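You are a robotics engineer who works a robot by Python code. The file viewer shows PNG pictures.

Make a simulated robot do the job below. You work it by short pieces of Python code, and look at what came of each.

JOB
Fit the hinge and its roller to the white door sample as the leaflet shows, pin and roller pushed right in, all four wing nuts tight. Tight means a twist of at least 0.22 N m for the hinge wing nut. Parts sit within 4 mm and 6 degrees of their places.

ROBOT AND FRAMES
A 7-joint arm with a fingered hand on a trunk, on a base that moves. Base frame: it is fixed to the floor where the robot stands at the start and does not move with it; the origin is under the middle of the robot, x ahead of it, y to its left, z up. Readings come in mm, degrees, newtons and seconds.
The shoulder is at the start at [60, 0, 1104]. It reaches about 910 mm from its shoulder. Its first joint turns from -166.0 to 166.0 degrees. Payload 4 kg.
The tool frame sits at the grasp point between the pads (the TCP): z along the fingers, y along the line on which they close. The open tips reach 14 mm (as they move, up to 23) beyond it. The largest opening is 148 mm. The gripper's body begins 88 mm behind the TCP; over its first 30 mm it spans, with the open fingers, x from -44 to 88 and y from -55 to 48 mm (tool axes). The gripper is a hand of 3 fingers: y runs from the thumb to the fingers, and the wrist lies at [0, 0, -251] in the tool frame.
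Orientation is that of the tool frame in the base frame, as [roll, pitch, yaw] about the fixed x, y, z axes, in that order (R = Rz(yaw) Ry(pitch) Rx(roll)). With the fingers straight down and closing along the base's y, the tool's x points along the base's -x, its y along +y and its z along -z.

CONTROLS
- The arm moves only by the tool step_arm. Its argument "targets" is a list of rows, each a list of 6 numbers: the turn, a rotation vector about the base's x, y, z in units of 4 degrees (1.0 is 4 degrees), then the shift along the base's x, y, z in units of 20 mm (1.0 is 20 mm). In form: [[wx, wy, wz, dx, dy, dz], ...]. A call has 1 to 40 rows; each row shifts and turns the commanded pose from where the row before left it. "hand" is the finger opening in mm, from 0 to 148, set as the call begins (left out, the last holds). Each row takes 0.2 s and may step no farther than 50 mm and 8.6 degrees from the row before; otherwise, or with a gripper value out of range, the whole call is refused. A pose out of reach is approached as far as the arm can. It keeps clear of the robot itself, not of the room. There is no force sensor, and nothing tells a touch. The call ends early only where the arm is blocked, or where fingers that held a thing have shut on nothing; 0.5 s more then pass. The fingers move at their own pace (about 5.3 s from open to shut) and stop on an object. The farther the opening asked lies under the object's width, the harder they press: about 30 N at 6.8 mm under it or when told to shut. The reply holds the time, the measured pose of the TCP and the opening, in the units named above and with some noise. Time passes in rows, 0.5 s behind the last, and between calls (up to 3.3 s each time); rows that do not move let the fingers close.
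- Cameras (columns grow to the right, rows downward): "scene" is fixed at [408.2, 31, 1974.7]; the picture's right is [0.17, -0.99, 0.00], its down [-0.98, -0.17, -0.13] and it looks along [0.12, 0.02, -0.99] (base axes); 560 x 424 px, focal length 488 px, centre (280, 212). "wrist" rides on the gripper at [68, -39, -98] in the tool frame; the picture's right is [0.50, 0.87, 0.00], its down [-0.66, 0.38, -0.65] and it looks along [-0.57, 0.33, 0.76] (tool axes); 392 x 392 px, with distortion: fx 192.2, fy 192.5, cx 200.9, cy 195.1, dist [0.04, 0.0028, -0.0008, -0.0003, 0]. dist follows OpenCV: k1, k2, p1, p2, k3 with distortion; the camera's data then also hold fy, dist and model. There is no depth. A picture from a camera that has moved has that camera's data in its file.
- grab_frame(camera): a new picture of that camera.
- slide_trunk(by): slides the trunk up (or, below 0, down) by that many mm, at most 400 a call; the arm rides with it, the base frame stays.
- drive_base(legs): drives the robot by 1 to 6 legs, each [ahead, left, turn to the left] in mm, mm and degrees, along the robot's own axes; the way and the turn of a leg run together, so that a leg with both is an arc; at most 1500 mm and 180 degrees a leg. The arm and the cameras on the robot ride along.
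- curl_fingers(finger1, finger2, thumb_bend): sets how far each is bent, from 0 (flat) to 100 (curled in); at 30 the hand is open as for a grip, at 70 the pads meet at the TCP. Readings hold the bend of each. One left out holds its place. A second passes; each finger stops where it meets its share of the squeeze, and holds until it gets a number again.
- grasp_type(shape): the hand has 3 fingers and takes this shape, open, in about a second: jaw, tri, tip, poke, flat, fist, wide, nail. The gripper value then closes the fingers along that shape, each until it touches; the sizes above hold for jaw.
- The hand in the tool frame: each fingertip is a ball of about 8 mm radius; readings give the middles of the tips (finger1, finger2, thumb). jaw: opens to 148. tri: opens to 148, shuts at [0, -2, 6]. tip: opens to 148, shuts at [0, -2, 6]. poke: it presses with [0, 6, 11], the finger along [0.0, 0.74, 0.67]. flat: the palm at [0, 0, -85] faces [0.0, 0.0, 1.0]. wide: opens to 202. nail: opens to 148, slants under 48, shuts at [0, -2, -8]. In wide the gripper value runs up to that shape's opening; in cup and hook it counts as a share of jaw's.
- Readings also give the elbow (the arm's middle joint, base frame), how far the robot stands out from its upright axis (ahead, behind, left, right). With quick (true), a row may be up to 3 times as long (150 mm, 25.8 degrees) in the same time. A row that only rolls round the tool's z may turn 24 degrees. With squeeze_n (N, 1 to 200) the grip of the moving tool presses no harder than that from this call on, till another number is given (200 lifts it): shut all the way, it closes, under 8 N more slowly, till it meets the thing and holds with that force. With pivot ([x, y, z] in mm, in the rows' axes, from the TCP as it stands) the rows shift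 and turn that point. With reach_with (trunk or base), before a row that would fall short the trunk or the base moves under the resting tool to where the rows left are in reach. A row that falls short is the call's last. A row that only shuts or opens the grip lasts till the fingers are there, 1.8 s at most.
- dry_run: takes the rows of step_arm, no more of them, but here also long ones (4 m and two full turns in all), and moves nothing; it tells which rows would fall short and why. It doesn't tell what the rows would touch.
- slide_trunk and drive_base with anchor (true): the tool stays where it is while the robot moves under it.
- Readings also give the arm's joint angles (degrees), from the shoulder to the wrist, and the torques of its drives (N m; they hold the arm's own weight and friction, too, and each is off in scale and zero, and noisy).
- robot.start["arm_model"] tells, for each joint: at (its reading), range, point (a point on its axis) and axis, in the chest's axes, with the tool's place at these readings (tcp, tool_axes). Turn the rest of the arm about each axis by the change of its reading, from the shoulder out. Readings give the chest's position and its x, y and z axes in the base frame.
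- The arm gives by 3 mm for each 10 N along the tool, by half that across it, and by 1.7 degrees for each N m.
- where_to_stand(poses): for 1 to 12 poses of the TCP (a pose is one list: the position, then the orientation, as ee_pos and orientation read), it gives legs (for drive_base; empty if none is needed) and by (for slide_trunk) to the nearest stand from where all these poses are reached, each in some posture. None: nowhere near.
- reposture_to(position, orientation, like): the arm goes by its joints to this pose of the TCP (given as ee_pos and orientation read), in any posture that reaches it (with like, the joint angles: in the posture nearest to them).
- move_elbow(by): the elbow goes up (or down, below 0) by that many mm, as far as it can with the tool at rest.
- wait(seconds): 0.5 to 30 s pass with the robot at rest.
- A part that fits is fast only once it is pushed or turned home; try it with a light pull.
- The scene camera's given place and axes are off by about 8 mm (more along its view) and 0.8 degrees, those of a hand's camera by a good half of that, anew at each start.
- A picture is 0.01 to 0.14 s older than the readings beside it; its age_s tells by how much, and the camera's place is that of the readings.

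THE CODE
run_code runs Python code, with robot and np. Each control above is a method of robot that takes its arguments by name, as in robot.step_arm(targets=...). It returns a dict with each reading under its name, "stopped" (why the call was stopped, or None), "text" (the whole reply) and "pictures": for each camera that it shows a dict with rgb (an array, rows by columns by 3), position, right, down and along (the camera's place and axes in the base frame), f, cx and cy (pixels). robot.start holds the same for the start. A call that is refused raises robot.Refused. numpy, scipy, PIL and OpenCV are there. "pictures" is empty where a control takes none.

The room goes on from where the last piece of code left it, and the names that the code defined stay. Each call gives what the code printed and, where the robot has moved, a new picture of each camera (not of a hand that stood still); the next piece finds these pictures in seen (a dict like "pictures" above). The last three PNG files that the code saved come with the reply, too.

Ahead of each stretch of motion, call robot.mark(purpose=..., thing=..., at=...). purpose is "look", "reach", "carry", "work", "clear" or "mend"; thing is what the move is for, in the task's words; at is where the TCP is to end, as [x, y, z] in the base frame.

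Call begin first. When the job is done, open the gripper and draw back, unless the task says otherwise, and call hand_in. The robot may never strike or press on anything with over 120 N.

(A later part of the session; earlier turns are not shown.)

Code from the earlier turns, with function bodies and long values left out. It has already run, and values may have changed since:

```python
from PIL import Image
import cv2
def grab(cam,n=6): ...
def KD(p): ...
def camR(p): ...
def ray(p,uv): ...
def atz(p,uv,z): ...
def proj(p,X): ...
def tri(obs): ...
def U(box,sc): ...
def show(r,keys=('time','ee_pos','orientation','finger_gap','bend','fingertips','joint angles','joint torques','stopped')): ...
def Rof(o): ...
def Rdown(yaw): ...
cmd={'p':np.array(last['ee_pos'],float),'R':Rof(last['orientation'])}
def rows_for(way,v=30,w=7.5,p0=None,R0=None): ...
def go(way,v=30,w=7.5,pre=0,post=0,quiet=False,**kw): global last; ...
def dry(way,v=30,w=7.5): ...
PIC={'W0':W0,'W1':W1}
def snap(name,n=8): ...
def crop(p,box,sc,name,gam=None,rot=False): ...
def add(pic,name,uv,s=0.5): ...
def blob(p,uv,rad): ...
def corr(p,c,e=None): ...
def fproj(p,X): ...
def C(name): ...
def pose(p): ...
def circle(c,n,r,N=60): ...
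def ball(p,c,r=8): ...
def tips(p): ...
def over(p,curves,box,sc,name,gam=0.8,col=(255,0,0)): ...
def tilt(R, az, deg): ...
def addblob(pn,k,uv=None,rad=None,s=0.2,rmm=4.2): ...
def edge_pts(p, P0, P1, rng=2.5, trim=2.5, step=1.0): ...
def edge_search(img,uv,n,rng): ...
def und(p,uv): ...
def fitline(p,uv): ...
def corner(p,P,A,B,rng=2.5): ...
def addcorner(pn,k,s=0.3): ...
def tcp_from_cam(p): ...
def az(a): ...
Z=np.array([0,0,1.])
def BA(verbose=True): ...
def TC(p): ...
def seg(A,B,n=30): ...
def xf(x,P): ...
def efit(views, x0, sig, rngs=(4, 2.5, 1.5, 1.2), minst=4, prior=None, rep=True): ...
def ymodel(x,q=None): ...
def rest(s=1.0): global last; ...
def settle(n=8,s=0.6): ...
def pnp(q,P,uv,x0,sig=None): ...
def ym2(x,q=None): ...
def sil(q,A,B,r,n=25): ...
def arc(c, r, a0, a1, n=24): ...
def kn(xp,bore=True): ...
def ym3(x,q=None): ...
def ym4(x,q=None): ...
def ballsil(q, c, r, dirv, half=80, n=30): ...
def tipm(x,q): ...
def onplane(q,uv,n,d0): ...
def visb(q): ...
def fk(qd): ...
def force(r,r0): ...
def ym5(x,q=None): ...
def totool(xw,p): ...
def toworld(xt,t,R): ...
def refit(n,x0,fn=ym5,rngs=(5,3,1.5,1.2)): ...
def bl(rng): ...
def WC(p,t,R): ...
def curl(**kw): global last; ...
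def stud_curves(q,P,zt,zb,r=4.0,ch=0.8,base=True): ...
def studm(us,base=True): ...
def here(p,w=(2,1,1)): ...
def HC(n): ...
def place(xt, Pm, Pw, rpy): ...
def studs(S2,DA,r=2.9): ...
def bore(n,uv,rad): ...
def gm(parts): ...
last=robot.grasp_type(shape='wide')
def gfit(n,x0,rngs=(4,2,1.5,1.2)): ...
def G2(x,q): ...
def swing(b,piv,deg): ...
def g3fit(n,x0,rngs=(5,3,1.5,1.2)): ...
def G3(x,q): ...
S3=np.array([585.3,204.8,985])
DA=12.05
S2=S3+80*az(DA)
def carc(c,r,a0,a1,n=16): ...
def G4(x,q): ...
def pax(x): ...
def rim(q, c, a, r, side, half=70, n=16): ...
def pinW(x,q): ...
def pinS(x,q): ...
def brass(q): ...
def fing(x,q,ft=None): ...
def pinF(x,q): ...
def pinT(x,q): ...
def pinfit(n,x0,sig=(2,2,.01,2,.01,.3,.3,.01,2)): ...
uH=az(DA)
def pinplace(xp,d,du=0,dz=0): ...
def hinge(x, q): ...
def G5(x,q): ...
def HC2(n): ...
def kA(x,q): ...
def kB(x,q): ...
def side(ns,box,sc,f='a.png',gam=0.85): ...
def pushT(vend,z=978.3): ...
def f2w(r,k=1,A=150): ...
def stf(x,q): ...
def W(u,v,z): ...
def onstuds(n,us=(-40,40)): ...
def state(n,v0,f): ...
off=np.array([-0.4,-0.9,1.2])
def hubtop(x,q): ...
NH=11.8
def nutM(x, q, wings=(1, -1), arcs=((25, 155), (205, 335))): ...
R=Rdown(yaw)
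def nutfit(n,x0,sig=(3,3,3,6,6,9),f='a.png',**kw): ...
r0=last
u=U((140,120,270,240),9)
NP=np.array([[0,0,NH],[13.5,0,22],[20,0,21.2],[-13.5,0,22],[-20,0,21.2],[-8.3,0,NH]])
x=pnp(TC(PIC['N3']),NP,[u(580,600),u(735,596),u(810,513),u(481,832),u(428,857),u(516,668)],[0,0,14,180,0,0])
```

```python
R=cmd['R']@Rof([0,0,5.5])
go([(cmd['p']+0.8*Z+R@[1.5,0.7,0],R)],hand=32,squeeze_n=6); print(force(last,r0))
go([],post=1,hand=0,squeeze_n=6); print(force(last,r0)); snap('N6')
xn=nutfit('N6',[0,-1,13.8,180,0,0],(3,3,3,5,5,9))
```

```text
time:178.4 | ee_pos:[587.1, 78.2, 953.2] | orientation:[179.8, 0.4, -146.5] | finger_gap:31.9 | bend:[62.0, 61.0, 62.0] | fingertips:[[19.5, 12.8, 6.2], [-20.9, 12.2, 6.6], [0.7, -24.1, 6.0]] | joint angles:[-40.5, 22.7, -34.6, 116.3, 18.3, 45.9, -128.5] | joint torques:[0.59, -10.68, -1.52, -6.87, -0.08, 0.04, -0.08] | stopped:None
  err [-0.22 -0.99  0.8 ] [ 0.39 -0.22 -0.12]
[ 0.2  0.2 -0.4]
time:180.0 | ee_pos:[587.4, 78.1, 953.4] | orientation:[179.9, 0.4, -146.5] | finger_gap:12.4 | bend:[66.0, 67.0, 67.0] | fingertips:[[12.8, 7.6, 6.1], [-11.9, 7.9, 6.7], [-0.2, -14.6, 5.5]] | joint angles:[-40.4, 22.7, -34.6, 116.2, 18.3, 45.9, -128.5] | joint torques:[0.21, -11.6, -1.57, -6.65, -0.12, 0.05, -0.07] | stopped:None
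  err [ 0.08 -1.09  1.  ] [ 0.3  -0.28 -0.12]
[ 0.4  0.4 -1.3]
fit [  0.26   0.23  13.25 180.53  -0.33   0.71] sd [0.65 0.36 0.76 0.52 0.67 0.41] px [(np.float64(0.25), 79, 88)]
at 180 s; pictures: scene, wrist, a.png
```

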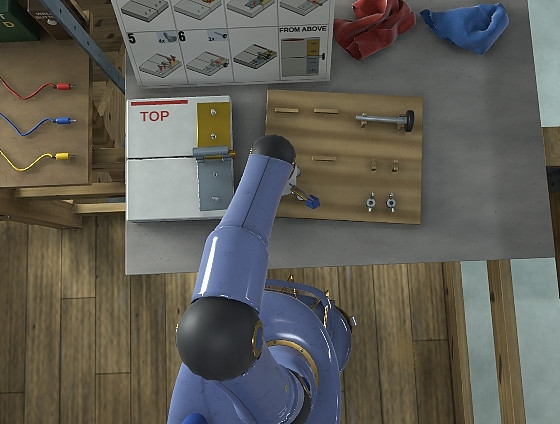

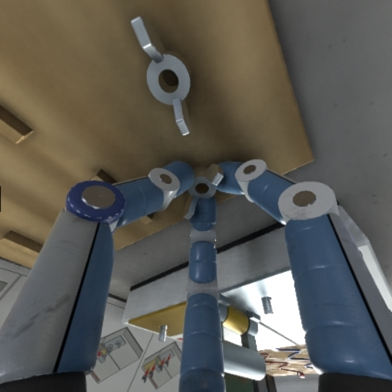

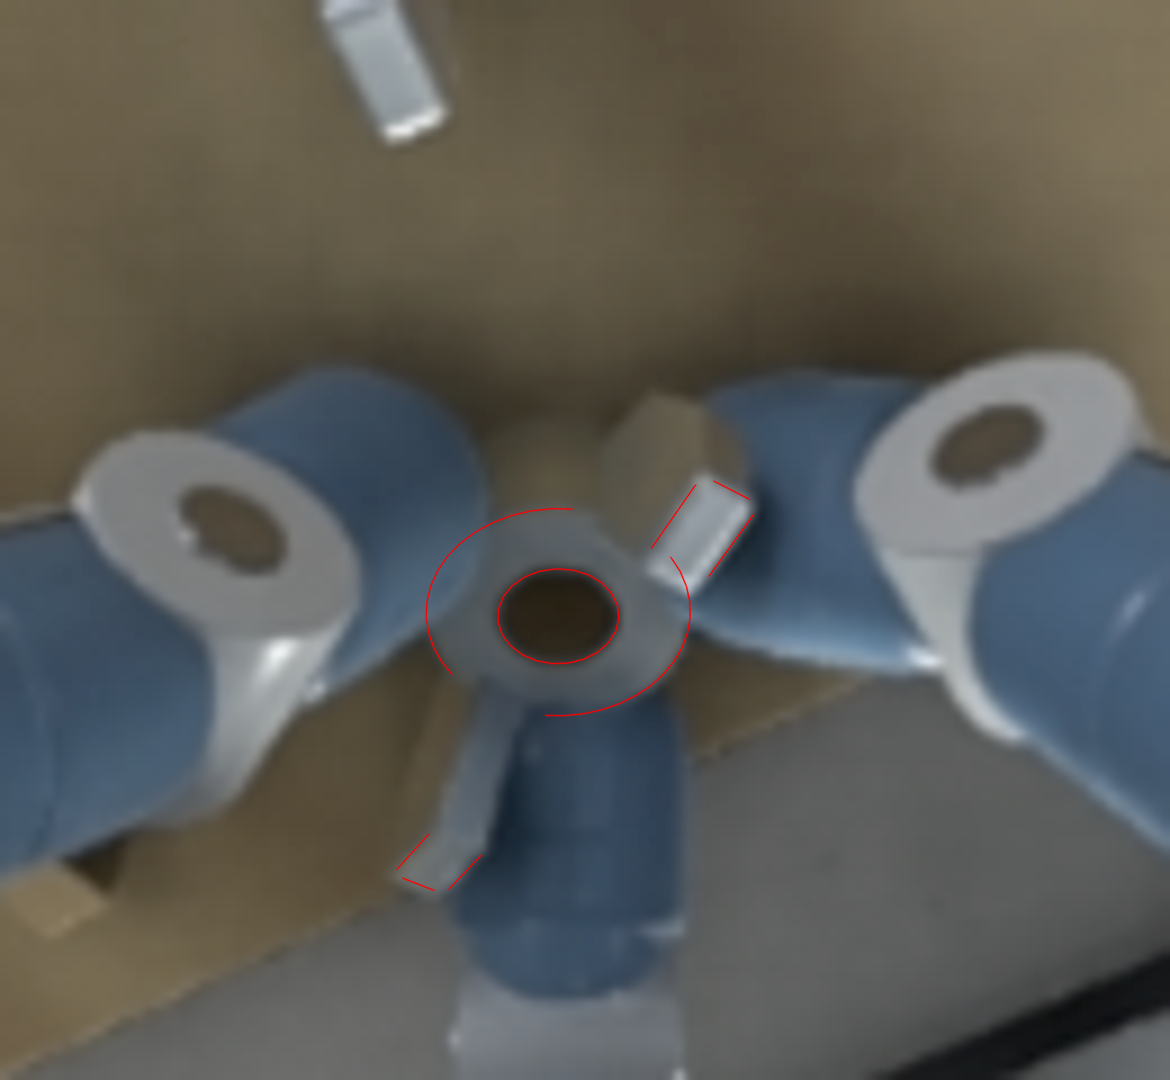

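```python
ST={4:S3-52*uH,3:S3,2:S3+80*uH,1:S3+132*uH}
robot.mark(purpose='carry',thing='wing nut',at=list(map(float,ST[4]+12*Z)))
go([(cmd['p']+8*Z,None,4),(cmd['p']+40*Z,None,11)]); snap('N7'); xn=nutfit('N7',xn,(2,2,1,5,5,9),f='b.png')
if last['finger_gap']>10 and abs(xn[3]-180)<5:
    T=ST[4]+(13.3+17)*Z-off
    go([(cmd['p']*.6+T*.4+12*Z,Rdown(222),22),(T,Rdown(232),22)],post=1); snap('N8'); xn=nutfit('N8',xn,(2,2,1,5,5,9),f='b.png')
    over(HC('N8'),studs(S2,DA),(120,110,290,260),8,'a.png')
```

```text
time:181.4 | ee_pos:[587.7, 77.3, 993.0] | orientation:[179.8, 0.4, -146.5] | finger_gap:11.6 | bend:[66.0, 67.0, 67.0] | fingertips:[[12.8, 7.6, 6.1], [-11.9, 7.9, 6.7], [-0.1, -15.3, 7.7]] | joint angles:[-41.8, 18.4, -36.0, 113.6, 14.1, 51.8, -125.2] | joint torques:[0.49, -10.01, -1.27, -7.44, 0.04, 0.01, -0.11] | stopped:None
  err [ 0.38 -1.89  0.6 ] [ 0.39 -0.22 -0.12]
fit [  0.14   0.25  13.51 178.1   -0.51   0.21] sd [0.52 0.31 0.6  0.52 0.63 0.38] px [(np.float64(0.29), 84, 88)]
time:183.2 | ee_pos:[535.2, 194.1, 1013.1] | orientation:[-179.9, 0.3, -128.4] | finger_gap:11.6 | bend:[66.0, 66.0, 67.0] | fingertips:[[12.8, 7.6, 6.1], [-11.9, 7.9, 6.7], [-0.1, -15.3, 7.7]] | joint angles:[-53.6, 13.5, -27.2, 113.9, 7.5, 54.0, -119.0] | joint torques:[0.73, -10.05, -0.65, -6.73, -0.02, -0.02, -0.12] | stopped:None
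  err [ 0.35 -0.74 -1.  ] [ 0.17 -0.26 -0.4 ]
fit [ -1.45   0.67  15.49 179.54  -1.54   0.09] sd [0.77 0.44 0.93 0.64 0.82 0.48] px [(np.float64(0.45), 79, 88)]
at 183 s; pictures: scene, wrist, b.png, a.png
```

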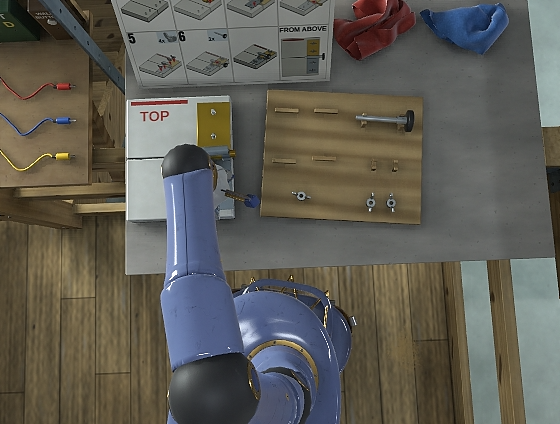

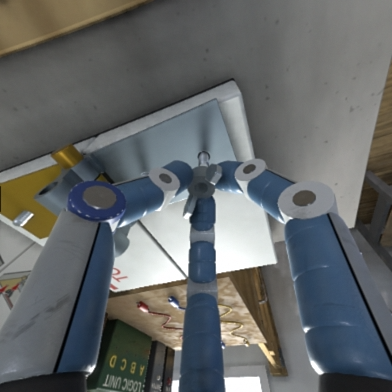

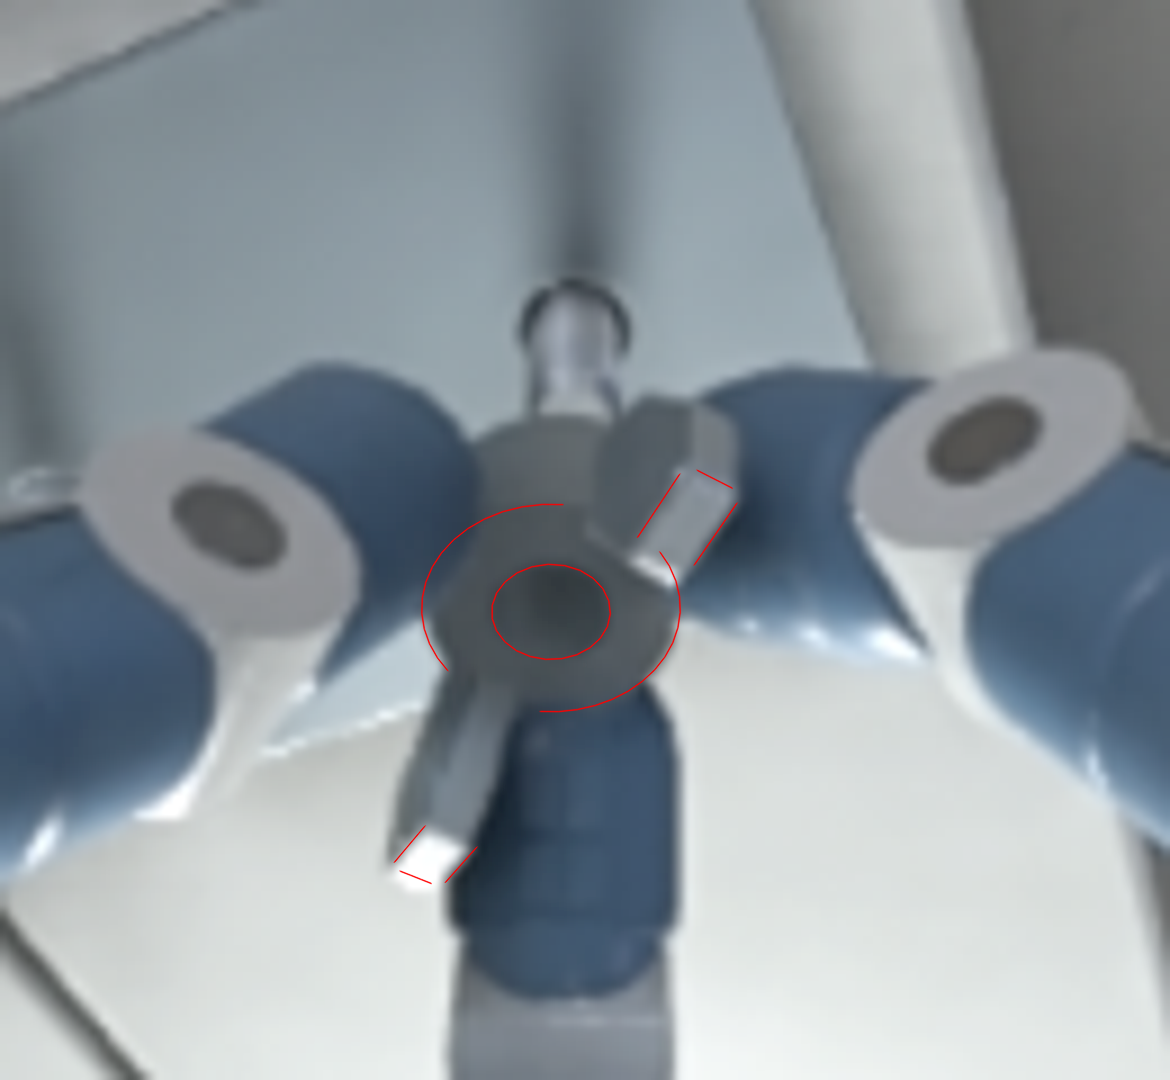

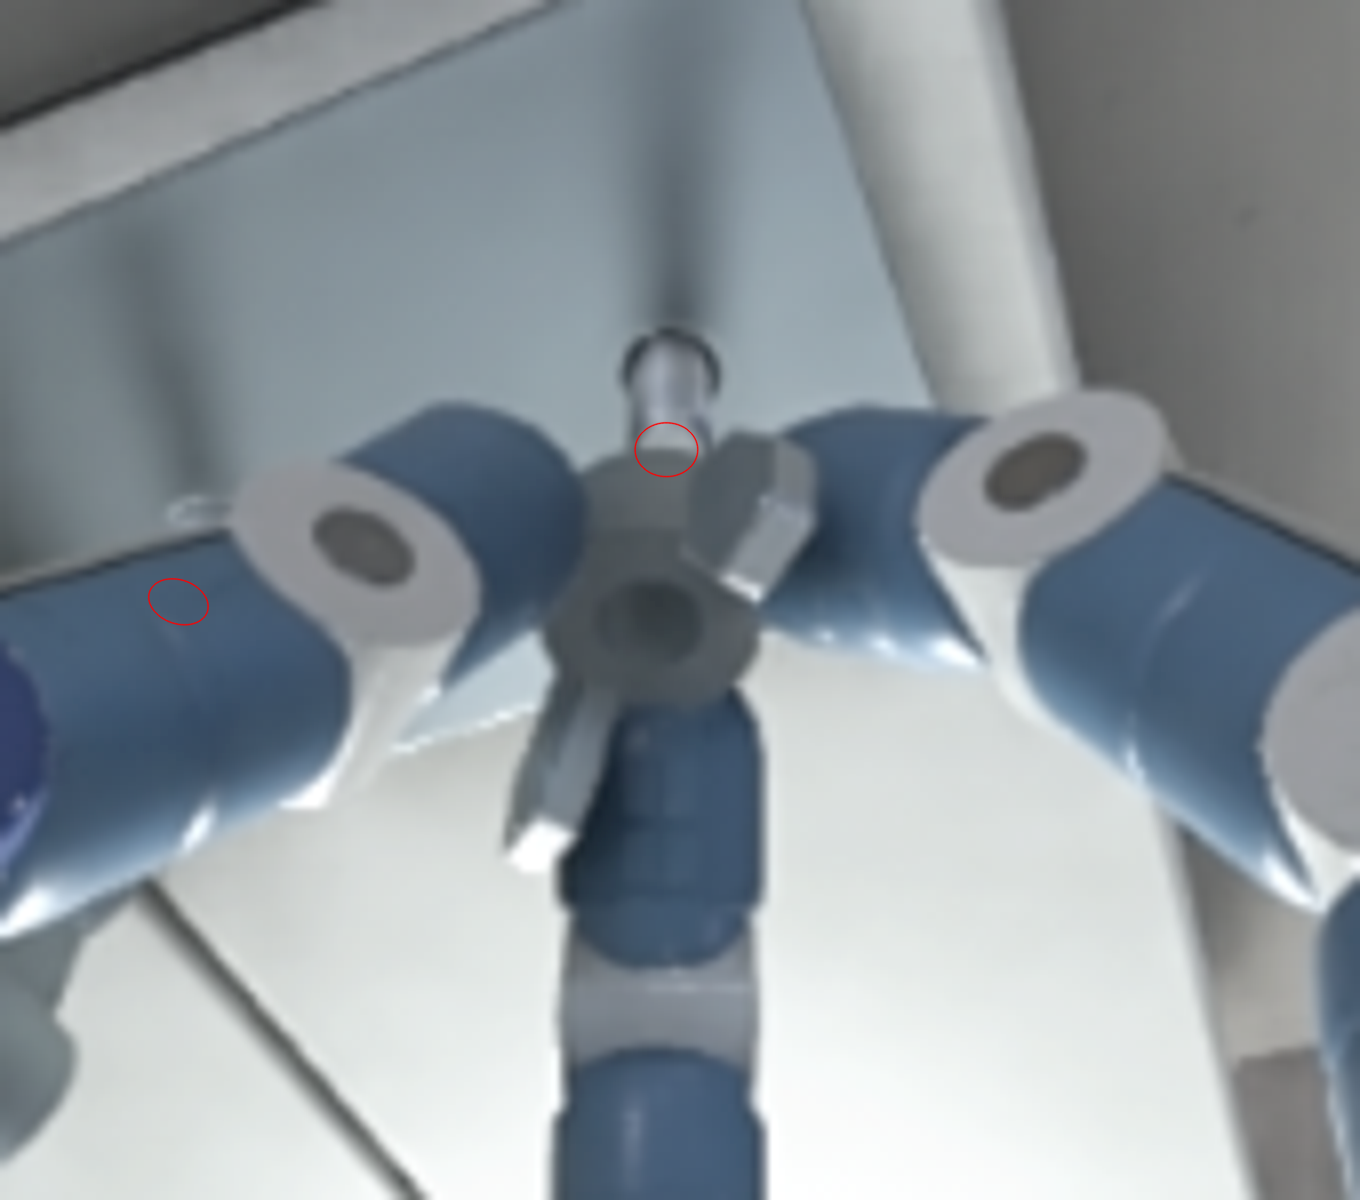

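```python
def studpos(n,k,f=None):  # stud tip in the tool frame, height taken from the readings
    t_,R_=here(PIC[n]);q=WC(PIC[n],t_,R_)
    def fn(x,q):
        c=ST[k]+[x[0],x[1],0];return sil(q,c-9*Z,c-2*Z,4,10)+[rim(q,c,Z,2.9,1,60,10),rim(q,c-15.5*Z,Z,4,1,45,8)]
    x=efit([(q,fn)],[0,0],[1.5,1.5],rngs=(1.5,1.2,1))
    if f: over(q,fn(x,q),(180,135,230,185),20,f)
    return (ST[k]+[x[0],x[1],0]-t_)@R_,t_,R_
s,t_,R_=studpos('N8',4,'b.png');print(s,t_-cmd['p'])
d=R_@(s-[0.1,0.1,13.5]);print(d)
r0=last
go([(cmd['p']+d+4*Z,None,6),(cmd['p']+d-2.5*Z,None,2.2)]);print(force(last,r0));snap('N9')
side(['N8','N9'],(150,130,260,230),7)
```

```text
fit [-0.27 -0.01] sd [0.14 0.22] px [(np.float64(0.26), 29, 38)]
[ 0.36  1.68 28.77] [ 0.72 -1.73 -0.33]
[ -1.32   0.81 -15.27]
time:184.5 | ee_pos:[534.7, 193.2, 996.5] | orientation:[-180.0, 0.3, -128.4] | finger_gap:11.6 | bend:[66.0, 66.0, 67.0] | fingertips:[[12.8, 7.6, 6.1], [-11.9, 7.9, 6.7], [-0.1, -15.3, 7.7]] | joint angles:[-53.0, 15.0, -26.5, 115.2, 8.6, 51.3, -119.7] | joint torques:[0.34, -10.65, -0.79, -7.24, -0.08, -0.04, -0.09] | stopped:None
  err [ 1.17 -2.45  0.17] [ 0.24 -0.19 -0.4 ]
[-0.1  0.2 -1.8]
at 185 s; pictures: scene, wrist, b.png, a.png
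```

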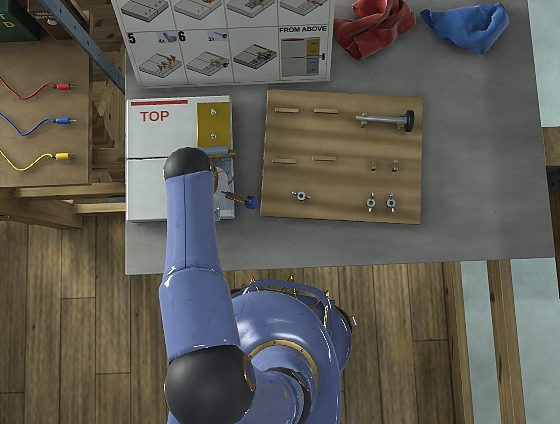

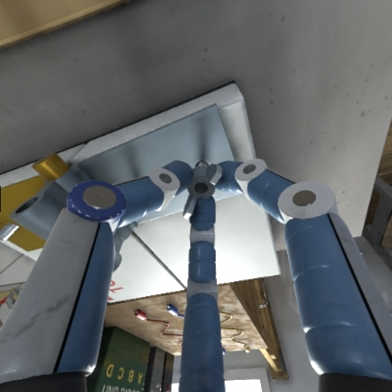

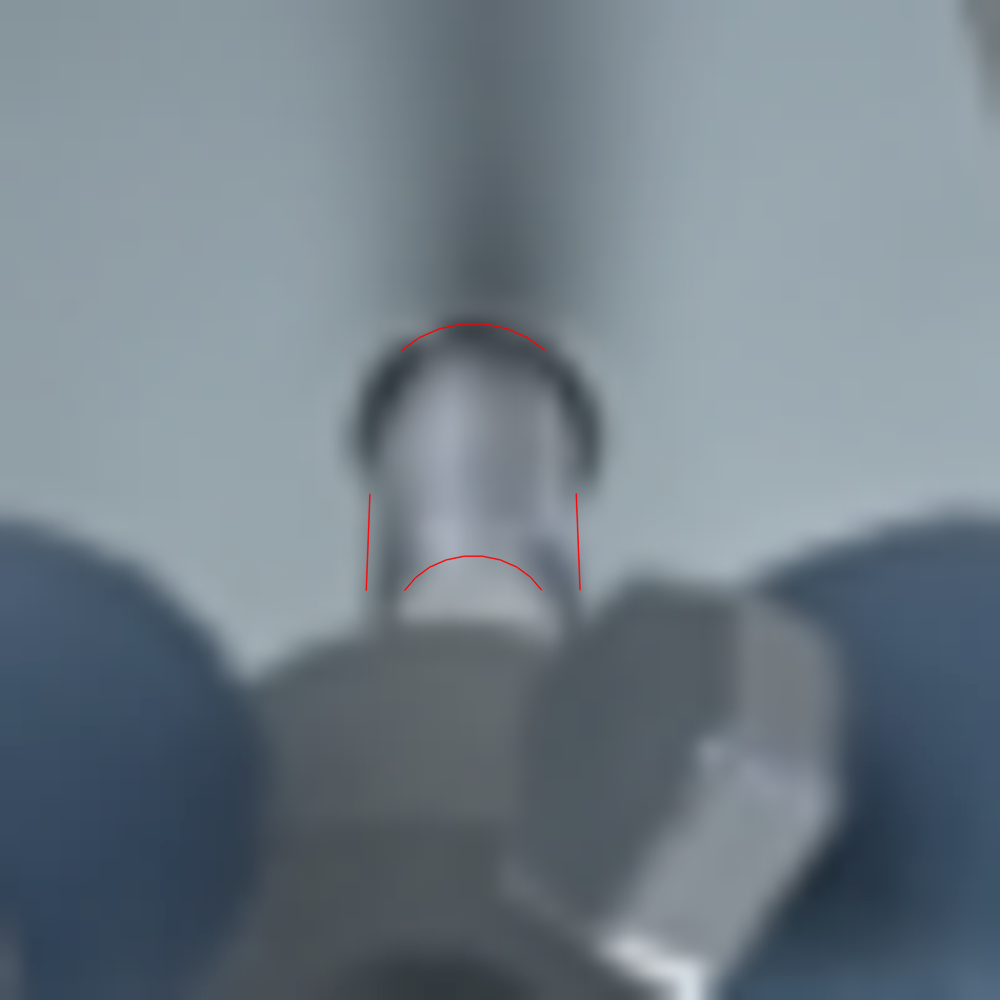

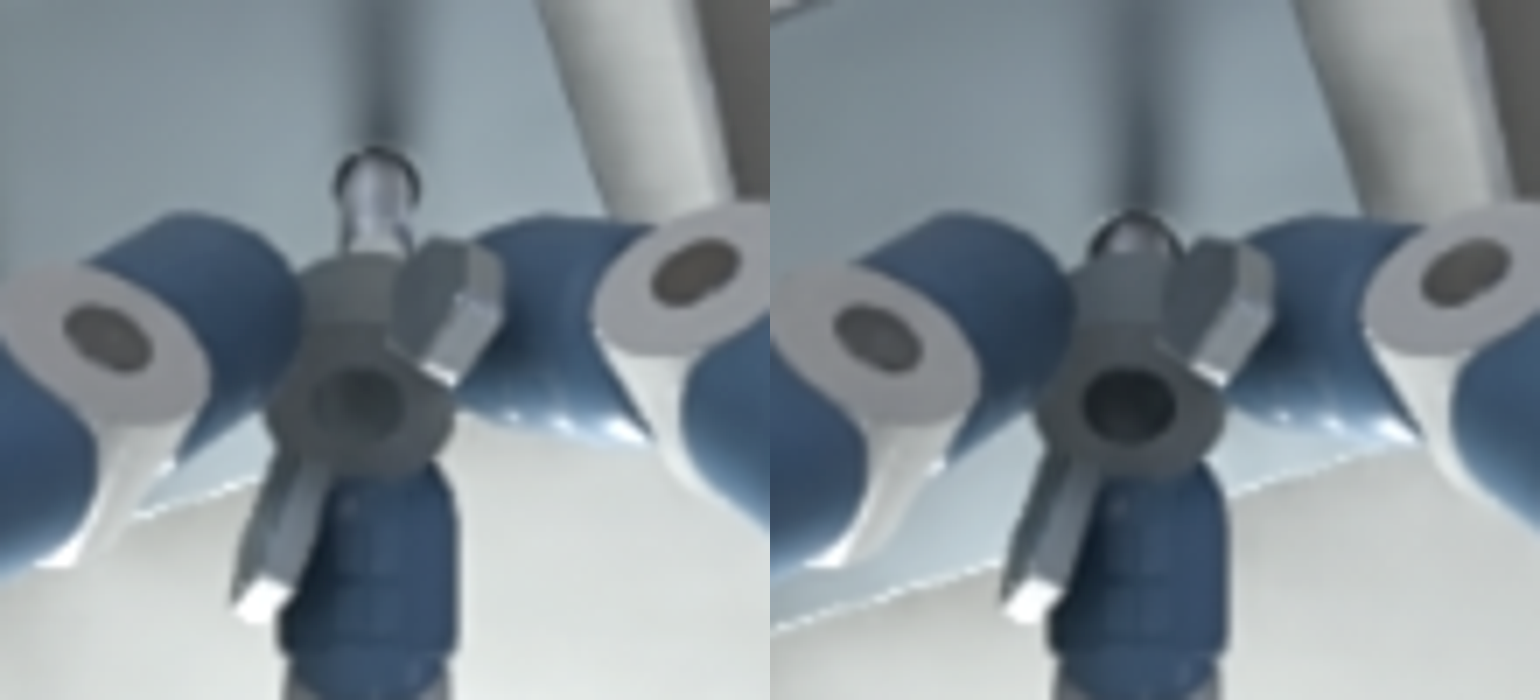

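```python
def shift(a,b,box):
    A=cv2.GaussianBlur(PIC[a]['rgb'].astype(np.float32).mean(2),(0,0),.6);B=cv2.GaussianBlur(PIC[b]['rgb'].astype(np.float32).mean(2),(0,0),.6)
    M=np.array([[1,0,box[0]],[0,1,box[1]]],np.float32)
    try: c,M=cv2.findTransformECC(A[box[1]:box[3],box[0]:box[2]],B,M,cv2.MOTION_TRANSLATION,(3,60,1e-5),None,1)
    except Exception: return np.array([9,9.])
    return (M[:,2]-box[:2]).round(2)
def nutshift(a,b): return np.array([shift(a,b,k) for k in ((192,180,211,197),(180,208,195,222),(208,166,225,188))])
r0=last
for i in range(3):
    go([(cmd['p']-2*Z,None,2)]);snap('N10_%d'%i);s=nutshift('N9','N10_%d'%i);f=force(last,r0);print(f,s.ravel())
    if np.abs(s).max()>0.45 or f[2]>2.5: break
side(['N9','N10_%d'%i],(150,130,260,230),7)
```

```text
time:185.1 | ee_pos:[535.0, 191.9, 995.1] | orientation:[-180.0, 0.4, -128.4] | finger_gap:11.6 | bend:[66.0, 66.0, 67.0] | fingertips:[[12.8, 7.6, 6.1], [-11.9, 7.9, 6.7], [-0.1, -15.3, 7.7]] | joint angles:[-55.5, 15.5, -29.6, 115.4, 9.9, 51.1, -121.0] | joint torques:[0.58, -10.26, -0.83, -6.9, -0.13, -0.06, -0.03] | stopped:None
  err [ 1.47 -3.75  0.77] [ 0.31 -0.25 -0.4 ]
[-0.2  0.2  1.2] [ 0.02 -0.08  0.07  0.11  0.01 -0.01]
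time:185.8 | ee_pos:[532.6, 192.8, 992.5] | orientation:[-179.9, 0.4, -128.4] | finger_gap:11.6 | bend:[66.0, 66.0, 67.0] | fingertips:[[12.8, 7.6, 6.1], [-11.9, 7.9, 6.7], [-0.1, -15.3, 7.7]] | joint angles:[-55.5, 15.6, -29.4, 115.7, 9.9, 50.7, -120.9] | joint torques:[0.43, -10.49, -1.06, -6.87, -0.15, 0.14, -0.05] | stopped:None
  err [-0.93 -2.85  0.17] [ 0.25 -0.33 -0.4 ]
[0.5 0.6 0.1] [-0.08  0.29  0.11  0.32 -0.11  0.2 ]
time:186.5 | ee_pos:[533.2, 192.6, 991.5] | orientation:[-179.9, 0.4, -128.4] | finger_gap:12.4 | bend:[66.0, 66.0, 67.0] | fingertips:[[12.8, 7.6, 6.1], [-12.9, 8.2, 5.5], [-0.7, -13.9, 5.8]] | joint angles:[-55.5, 15.8, -29.3, 115.8, 10.0, 50.5, -121.0] | joint torques:[0.43, -10.35, -1.22, -7.12, -0.12, 0.07, -0.09] | stopped:None
  err [-0.33 -3.05  1.17] [ 0.25 -0.33 -0.4 ]
[0.3 0.4 0. ] [0.29 1.03 0.77 0.78 0.8  1.35]
at 187 s; pictures: scene, wrist, a.png
```

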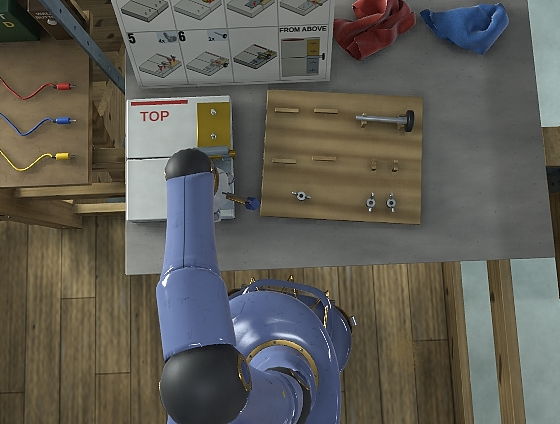

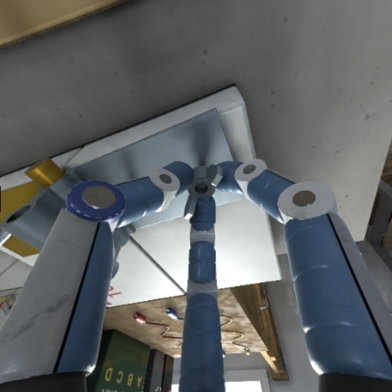

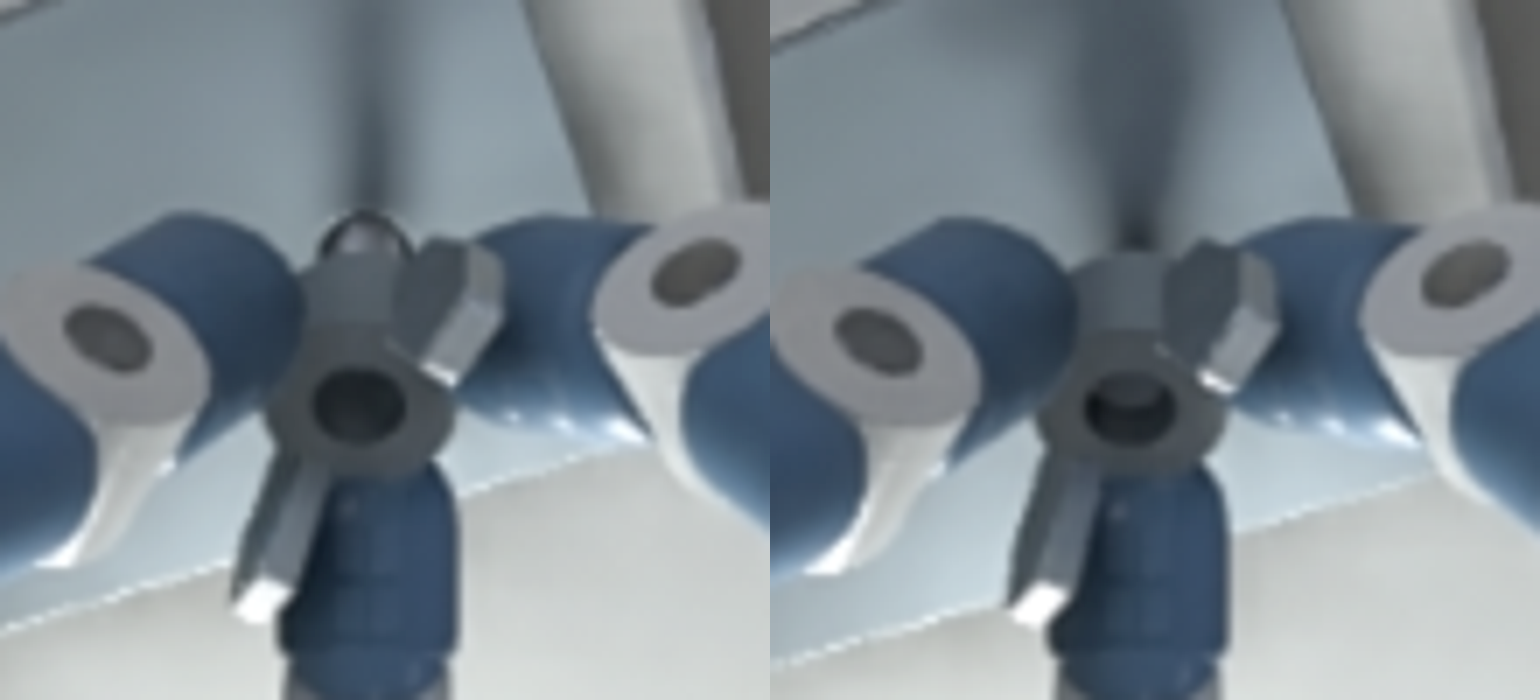

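```python
def roll(deg,w=23.5,**kw):  # positive: clockwise seen from above
    n=int(np.ceil(abs(deg)/w));Rs=[Rof([0,0,-deg*(i+1)/n])@cmd['R'] for i in range(n)]
    return go([(cmd['p'],R,30,24) for R in Rs],**kw)
print(last["joints allow a turn about the tool's z of"])
robot.mark(purpose='work',thing='wing nut',at=list(map(float,cmd['p'])))
roll(140,20);snap('N11');print(force(last,r0),nutshift('N9','N11').ravel())
if abs(last['joint torques'][6])<0.2: roll(140,20);print(force(last,r0))
snap('N12');print(nutshift('N9','N12').ravel())
side(['N10_2','N11','N12'],(165,145,240,230),7)
```

```text
[340.0, -60.0]
time:188.4 | ee_pos:[533.2, 192.6, 991.2] | orientation:[-179.9, 0.5, 91.4] | finger_gap:11.9 | bend:[66.0, 66.0, 67.0] | fingertips:[[12.8, 7.6, 6.1], [-13.4, 9.3, 6.0], [-0.7, -13.9, 5.8]] | joint angles:[-78.1, 23.6, -57.5, 115.3, 24.1, 54.3, 6.6] | joint torques:[-0.72, -10.0, -1.67, -7.21, 0.61, 0.37, -0.01] | stopped:None
  err [-0.33 -3.05  0.87] [-0.5   0.09 -0.6 ]
[ 1.9 -2.7 -1.2] [0.64 1.43 9.   9.   0.03 1.03]
time:190.1 | ee_pos:[533.7, 193.6, 991.5] | orientation:[179.9, 0.5, -48.2] | finger_gap:11.8 | bend:[66.0, 66.0, 67.0] | fingertips:[[12.8, 7.6, 6.1], [-12.4, 8.4, 6.1], [-0.7, -13.9, 5.8]] | joint angles:[-91.0, 47.9, -86.3, 115.4, 52.0, 71.2, 121.9] | joint torques:[0.38, -11.84, -6.55, -7.17, 0.42, 0.01, -0.13] | stopped:None
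  err [ 0.17 -2.05  1.17] [ 0.31  0.41 -0.2 ]
[ -0.4  -1.3 -12.6]
[ 0.98 -0.03 -1.9  -1.59  0.11  0.25]
at 190 s; pictures: scene, wrist, a.png
```

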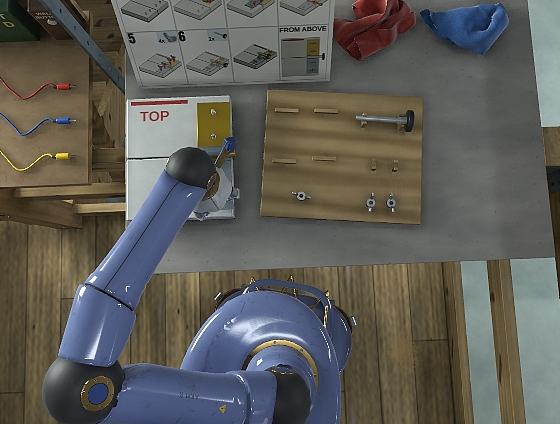

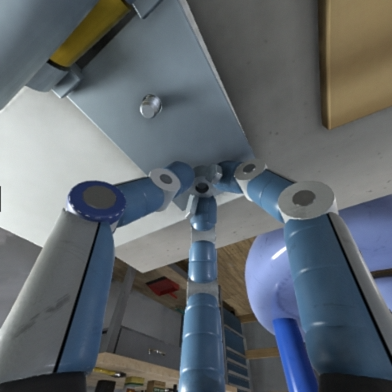

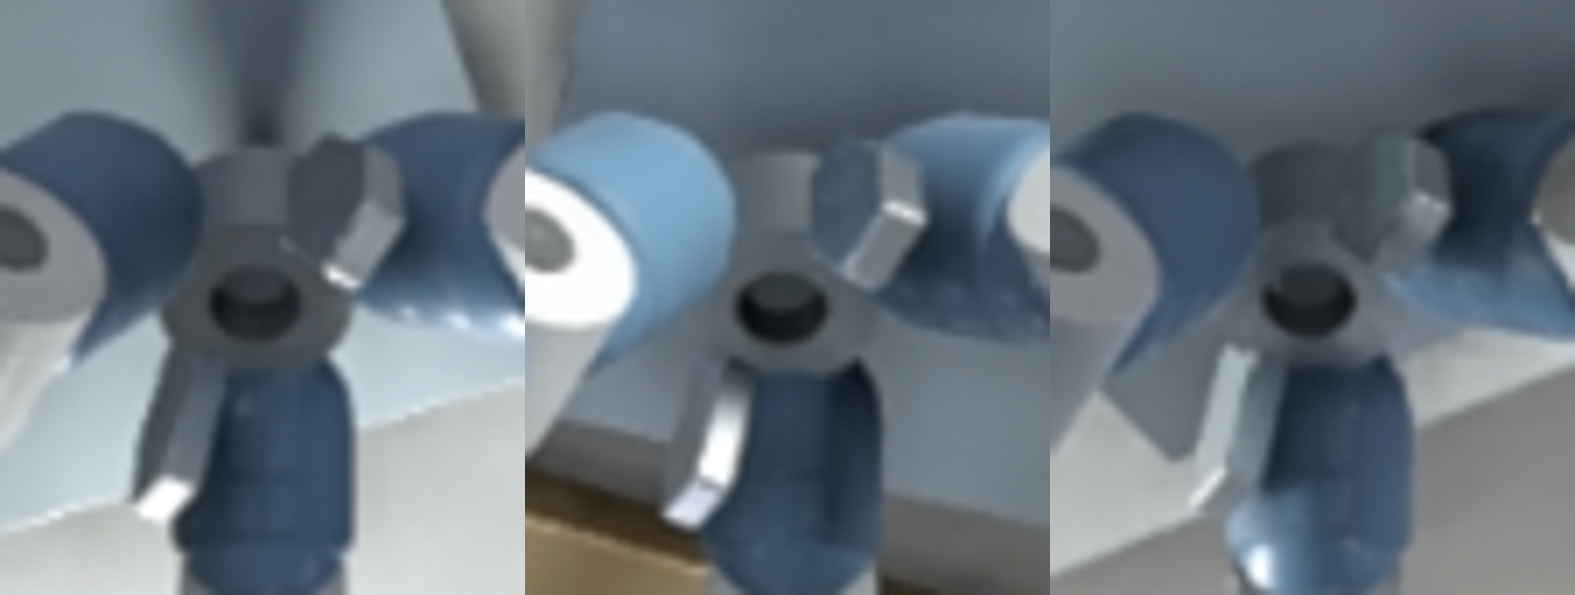

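```python
ims=[]
for n in ('N10_2','N11','N12'):
    q=TC(PIC[n]);zt=here(PIC[n])[0][2]-985
    def fn(x,q):
        c=np.array([x[0],x[1],zt]);top=c-x[2]*Z
        return [rim(q,c,Z,2.9,-1,60,12),circle(top,Z,4.25,24)]
    x=efit([(q,fn)],[0,0,4.5],[2,2,3],rngs=(1.5,1.2,1),minst=2.5);print(n,zt)
    ims.append(over(q,fn(x,q),(190,176,214,200),22,None,0.6))
Image.fromarray(np.hstack(ims)).save('a.png')
q=HC('N12')
def fn(x,q):
    c=ST[3]+[x[0],x[1],0];return [circle(c,Z,2.9,24)]+sil(q,c-10*Z,c-2*Z,4,8)
x=efit([(q,fn)],[0,0],[2,2],rngs=(3,1.5,1))
over(q,fn(x,q)+[circle(ST[3]+[x[0],x[1],-14],Z,4)],(125,80,175,130),20,'b.png')
print(last['text'])
```

```text
fit [-0.02  0.15  3.89] sd [0.17 0.12 0.27] px [(np.float64(0.11), 36, 36)]
N10_2 5.675530137388591
fit [-1.09  0.88  3.22] sd [0.17 0.13 0.27] px [(np.float64(0.07), 36, 36)]
N11 6.0106562572360644
fit [0.   0.53 2.84] sd [0.17 0.13 0.27] px [(np.float64(0.12), 36, 36)]
N12 5.364581279478216
fit [-0.52 -0.48] sd [0.07 0.09] px [(np.float64(0.48), 39, 40)]
time: 190.1
ee_pos: [533.7, 193.6, 991.5]
orientation: [179.9, 0.5, -48.2]
finger_gap: 11.8
shape: wide
bend: [66.0, 66.0, 67.0]
fingertips: [[12.8, 7.6, 6.1], [-12.4, 8.4, 6.1], [-0.7, -13.9, 5.8]]
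joint angles: [-91.0, 47.9, -86.3, 115.4, 52.0, 71.2, 121.9]
joint torques: [0.38, -11.84, -6.55, -7.17, 0.42, 0.01, -0.13]
elbow: [227.2, 254.3, 1327.1]
joints allow a turn about the tool's z of: [60.0, -340.0]
trunk travel left (down, up): [-539.0, 51.0]
robot x, y, heading: [131.5, -1.2, -0.2]
stands out: [504.0, 298.0, 330.0, 261.0]
chest position: [136.2, 0.1, 1102.5]
chest axes: [[1.0, -0.0015, -0.0001], [0.0015, 1.0, -0.0004], [0.0001, 0.0004, 1.0]]
at 190 s; pictures: a.png, b.png
```

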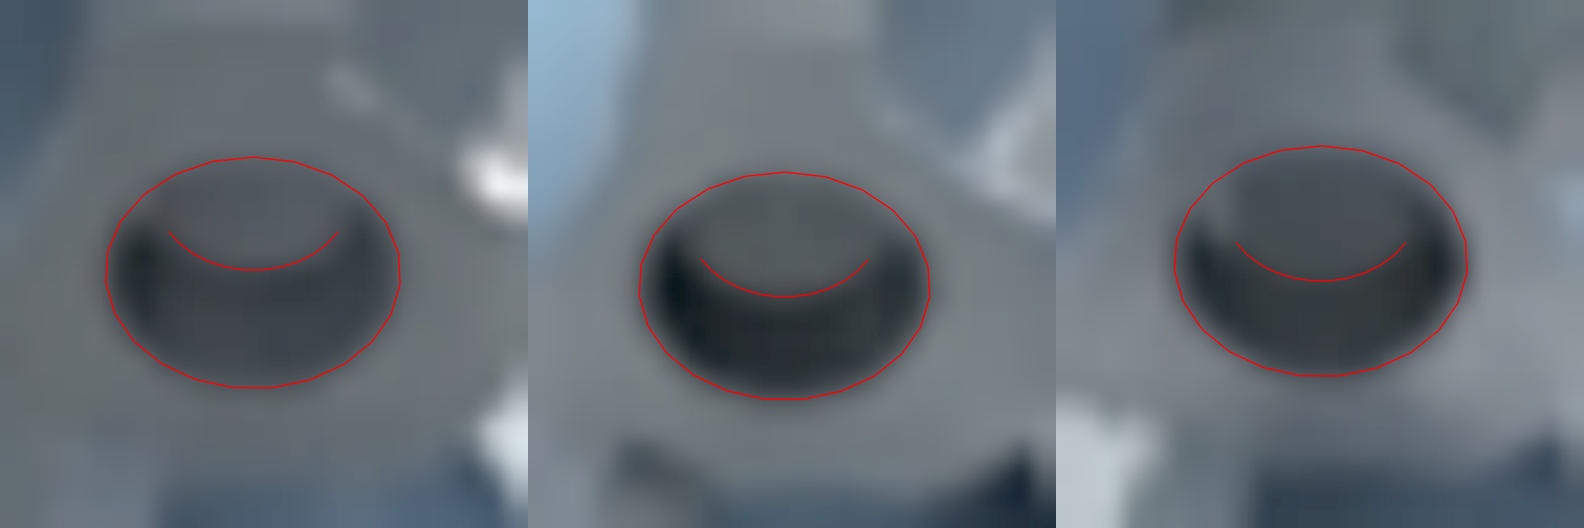

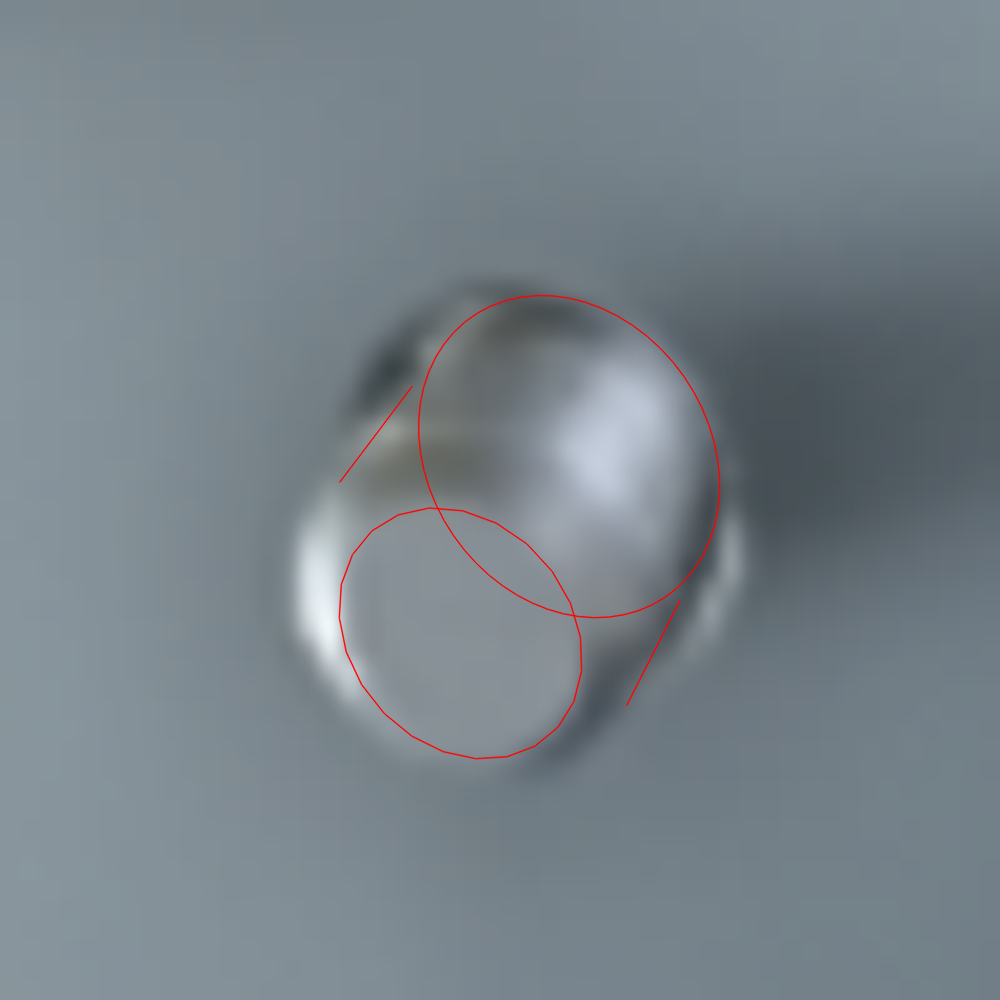

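```python
p_nut=cmd['p'].copy()   # command at which the tool's axis is on the stud
go([(cmd['p'],None),(cmd['p'],None),(cmd['p'],None),(cmd['p']+6*Z,None,2)],hand=30,squeeze_n=60)
curl(finger1=22,finger2=22); r0=last
th=np.array(last['fingertips'][2])+[0,-1,-1];print(th)
def orbit(a0,a1,z0,rho=18,step=24,lead=None,**kw):  # thumb's middle from azimuth a0 down to a1 round the stud
    n=int(np.ceil((a0-a1)/step));o=(cmd['R']@th)*[1,1,0]
    way=[(np.r_[p_nut[:2],z0-1.25*(a0-a)/360]+rho*az(a)-o,None) for a in np.linspace(a0,a1,n+1)[1:]]
    return go((lead or [])+way,**kw)
orbit(42,-20-330,cmd['p'][2]); snap('N13'); print(force(last,r0))
def nutW(n,k,a0,z0,f='a.png',sa=15):
    q=HC(n)
    def fn(x,q): return nutM(np.r_[x[:3],0,0,x[3]],q)+[rim(q,np.r_[x[:2],985],Z,2.9,-1,60,12)]
    x=efit([(q,fn)],np.r_[ST[k][:2],z0,a0],[2,2,2,sa],rngs=(4,2.5,1.5,1.2),minst=3)
    c=fproj(q,np.array([ST[k]]))[0].round().astype(int);over(q,fn(x,q),(c[0]-55,c[1]-45,c[0]+55,c[1]+55),10,f,0.7);return x
x=nutW('N13',4,-18,974.7)
```

```text
time:192.4 | ee_pos:[533.2, 194.1, 998.2] | orientation:[179.9, 0.7, -48.1] | finger_gap:30.3 | bend:[62.0, 62.0, 62.0] | fingertips:[[19.6, 11.9, 6.8], [-19.7, 11.4, 5.9], [-0.1, -22.9, 6.2]] | joint angles:[-91.3, 47.5, -86.9, 114.8, 51.2, 71.9, 122.3] | joint torques:[0.36, -10.82, -5.85, -5.47, -0.05, 0.04, -0.05] | stopped:None
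  err [-0.33 -1.55  1.87] [ 0.45  0.54 -0.1 ]
time:193.7 | ee_pos:[533.3, 194.2, 998.2] | orientation:[179.9, 0.7, -48.1] | finger_gap:83.9 | bend:[27.0, 28.0, 62.0] | fingertips:[[74.1, 42.3, 4.2], [-73.1, 42.4, 4.0], [-0.1, -22.9, 6.2]] | joint angles:[-91.3, 47.5, -86.9, 114.7, 51.2, 72.0, 122.3] | joint torques:[0.26, -10.49, -5.83, -5.15, 0.0, 0.03, -0.1] | stopped:None
[ -0.1 -23.9   5.2]
time:197.6 | ee_pos:[533.3, 182.3, 995.8] | orientation:[-179.9, 0.5, -48.1] | finger_gap:90.2 | bend:[22.0, 22.0, 62.0] | fingertips:[[78.8, 46.4, 1.2], [-80.0, 46.0, 1.1], [-0.3, -24.1, 6.0]] | joint angles:[-90.9, 46.4, -87.2, 116.4, 50.6, 70.6, 120.8] | joint torques:[1.19, -10.46, -6.59, -4.37, -0.53, -0.31, -0.05] | stopped:None
  err [-0.26 -0.41  0.84] [ 0.44  0.26 -0.1 ]
[-0.6  2.6  0.3]
fit [531.91 194.21 971.51 -11.68] sd [0.2  0.12 0.3  0.37] px [(np.float64(0.38), 90, 100)]
at 198 s; pictures: scene, wrist, a.png
```

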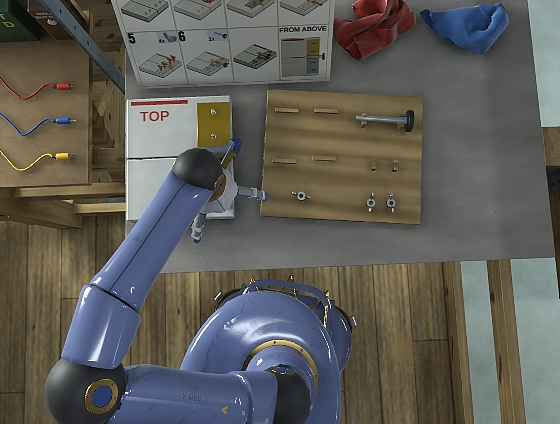

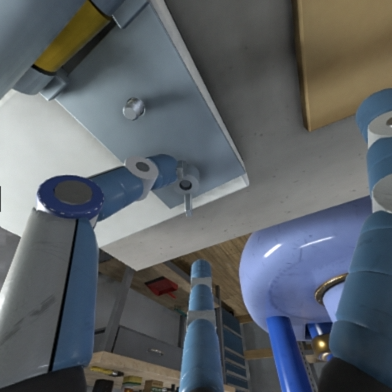

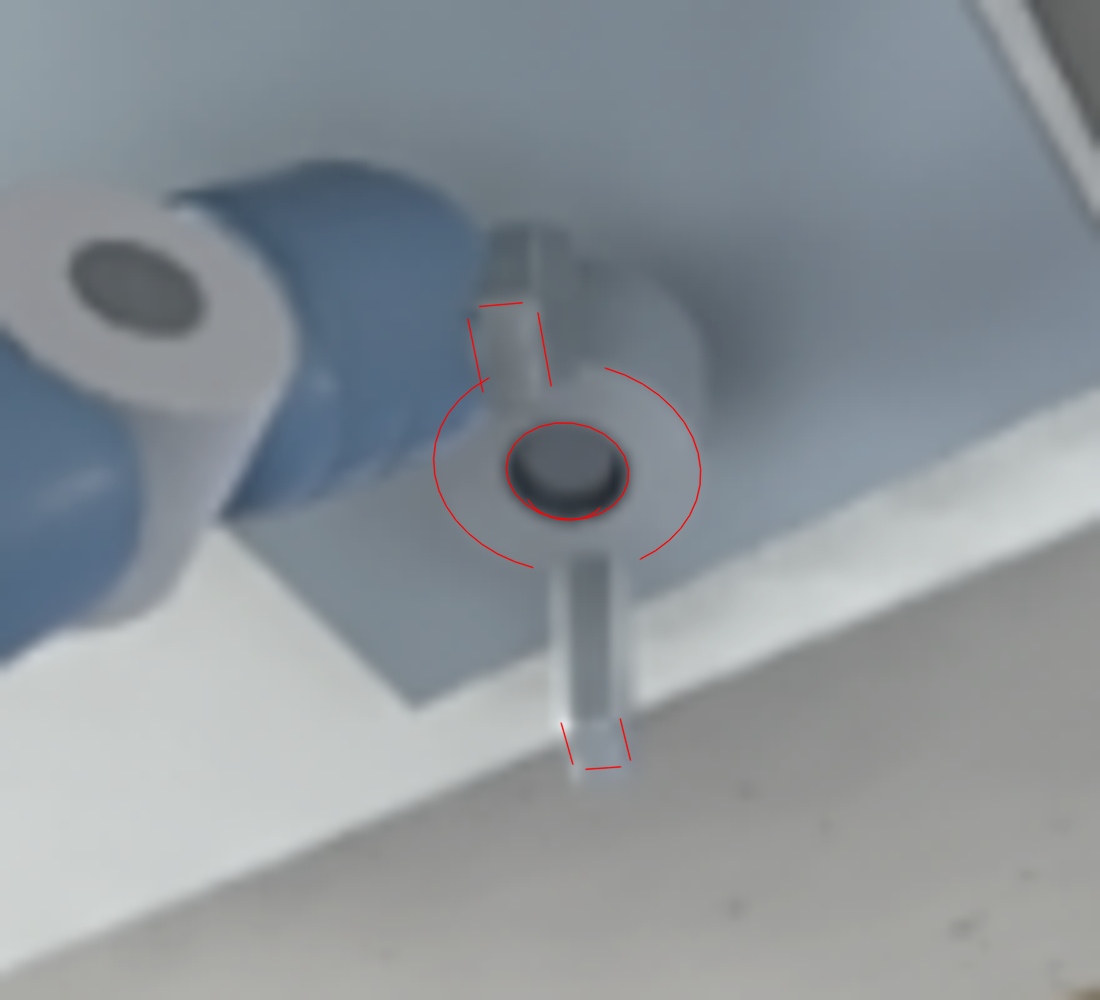

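```python
def depth(n,k,d0,f=None):
    q=HC(n);top=ST[k]+d0*Z
    x=efit([(q,lambda x,q:[rim(q,top+[x[0],x[1],0],Z,4.25,-1,130,24)])],[0,0],[2,2],rngs=(1.6,1.2,1),minst=3,rep=False)
    top=top+[x[0],x[1],0];fn=lambda d,q:[rim(q,top-d[0]*Z,Z,2.9,-1,50,12)]
    d=efit([(q,fn)],[d0],[2],rngs=(.8,.6),minst=2.5,rep=False)
    if f: c=fproj(q,np.array([top]))[0].round().astype(int);over(q,fn(d,q)+[circle(top,Z,4.25)],(c[0]-35,c[1]-30,c[0]+35,c[1]+35),14,f,0.7)
    return d[0].round(2)
print(depth('N13',4,1.5))
a=-350
orbit(a,a-360,cmd['p'][2]);a-=360; snap('N14'); print(force(last,r0),depth('N14',4,0.3,'a.png'))
```

```text
1.51
time:201.1 | ee_pos:[533.4, 181.4, 993.2] | orientation:[-179.9, 0.5, -48.1] | finger_gap:90.1 | bend:[22.0, 22.0, 62.0] | fingertips:[[78.8, 46.4, 1.2], [-80.0, 46.0, 1.1], [-0.3, -24.1, 6.0]] | joint angles:[-90.5, 46.9, -86.9, 116.3, 51.2, 70.7, 120.4] | joint torques:[0.65, -9.92, -6.74, -4.99, -0.47, -0.31, 0.02] | stopped:None
  err [-0.16 -1.31 -0.51] [ 0.44  0.26 -0.1 ]
[-0.7  2.3 -0.6] 0.68
at 201 s; pictures: scene, wrist, a.png
```

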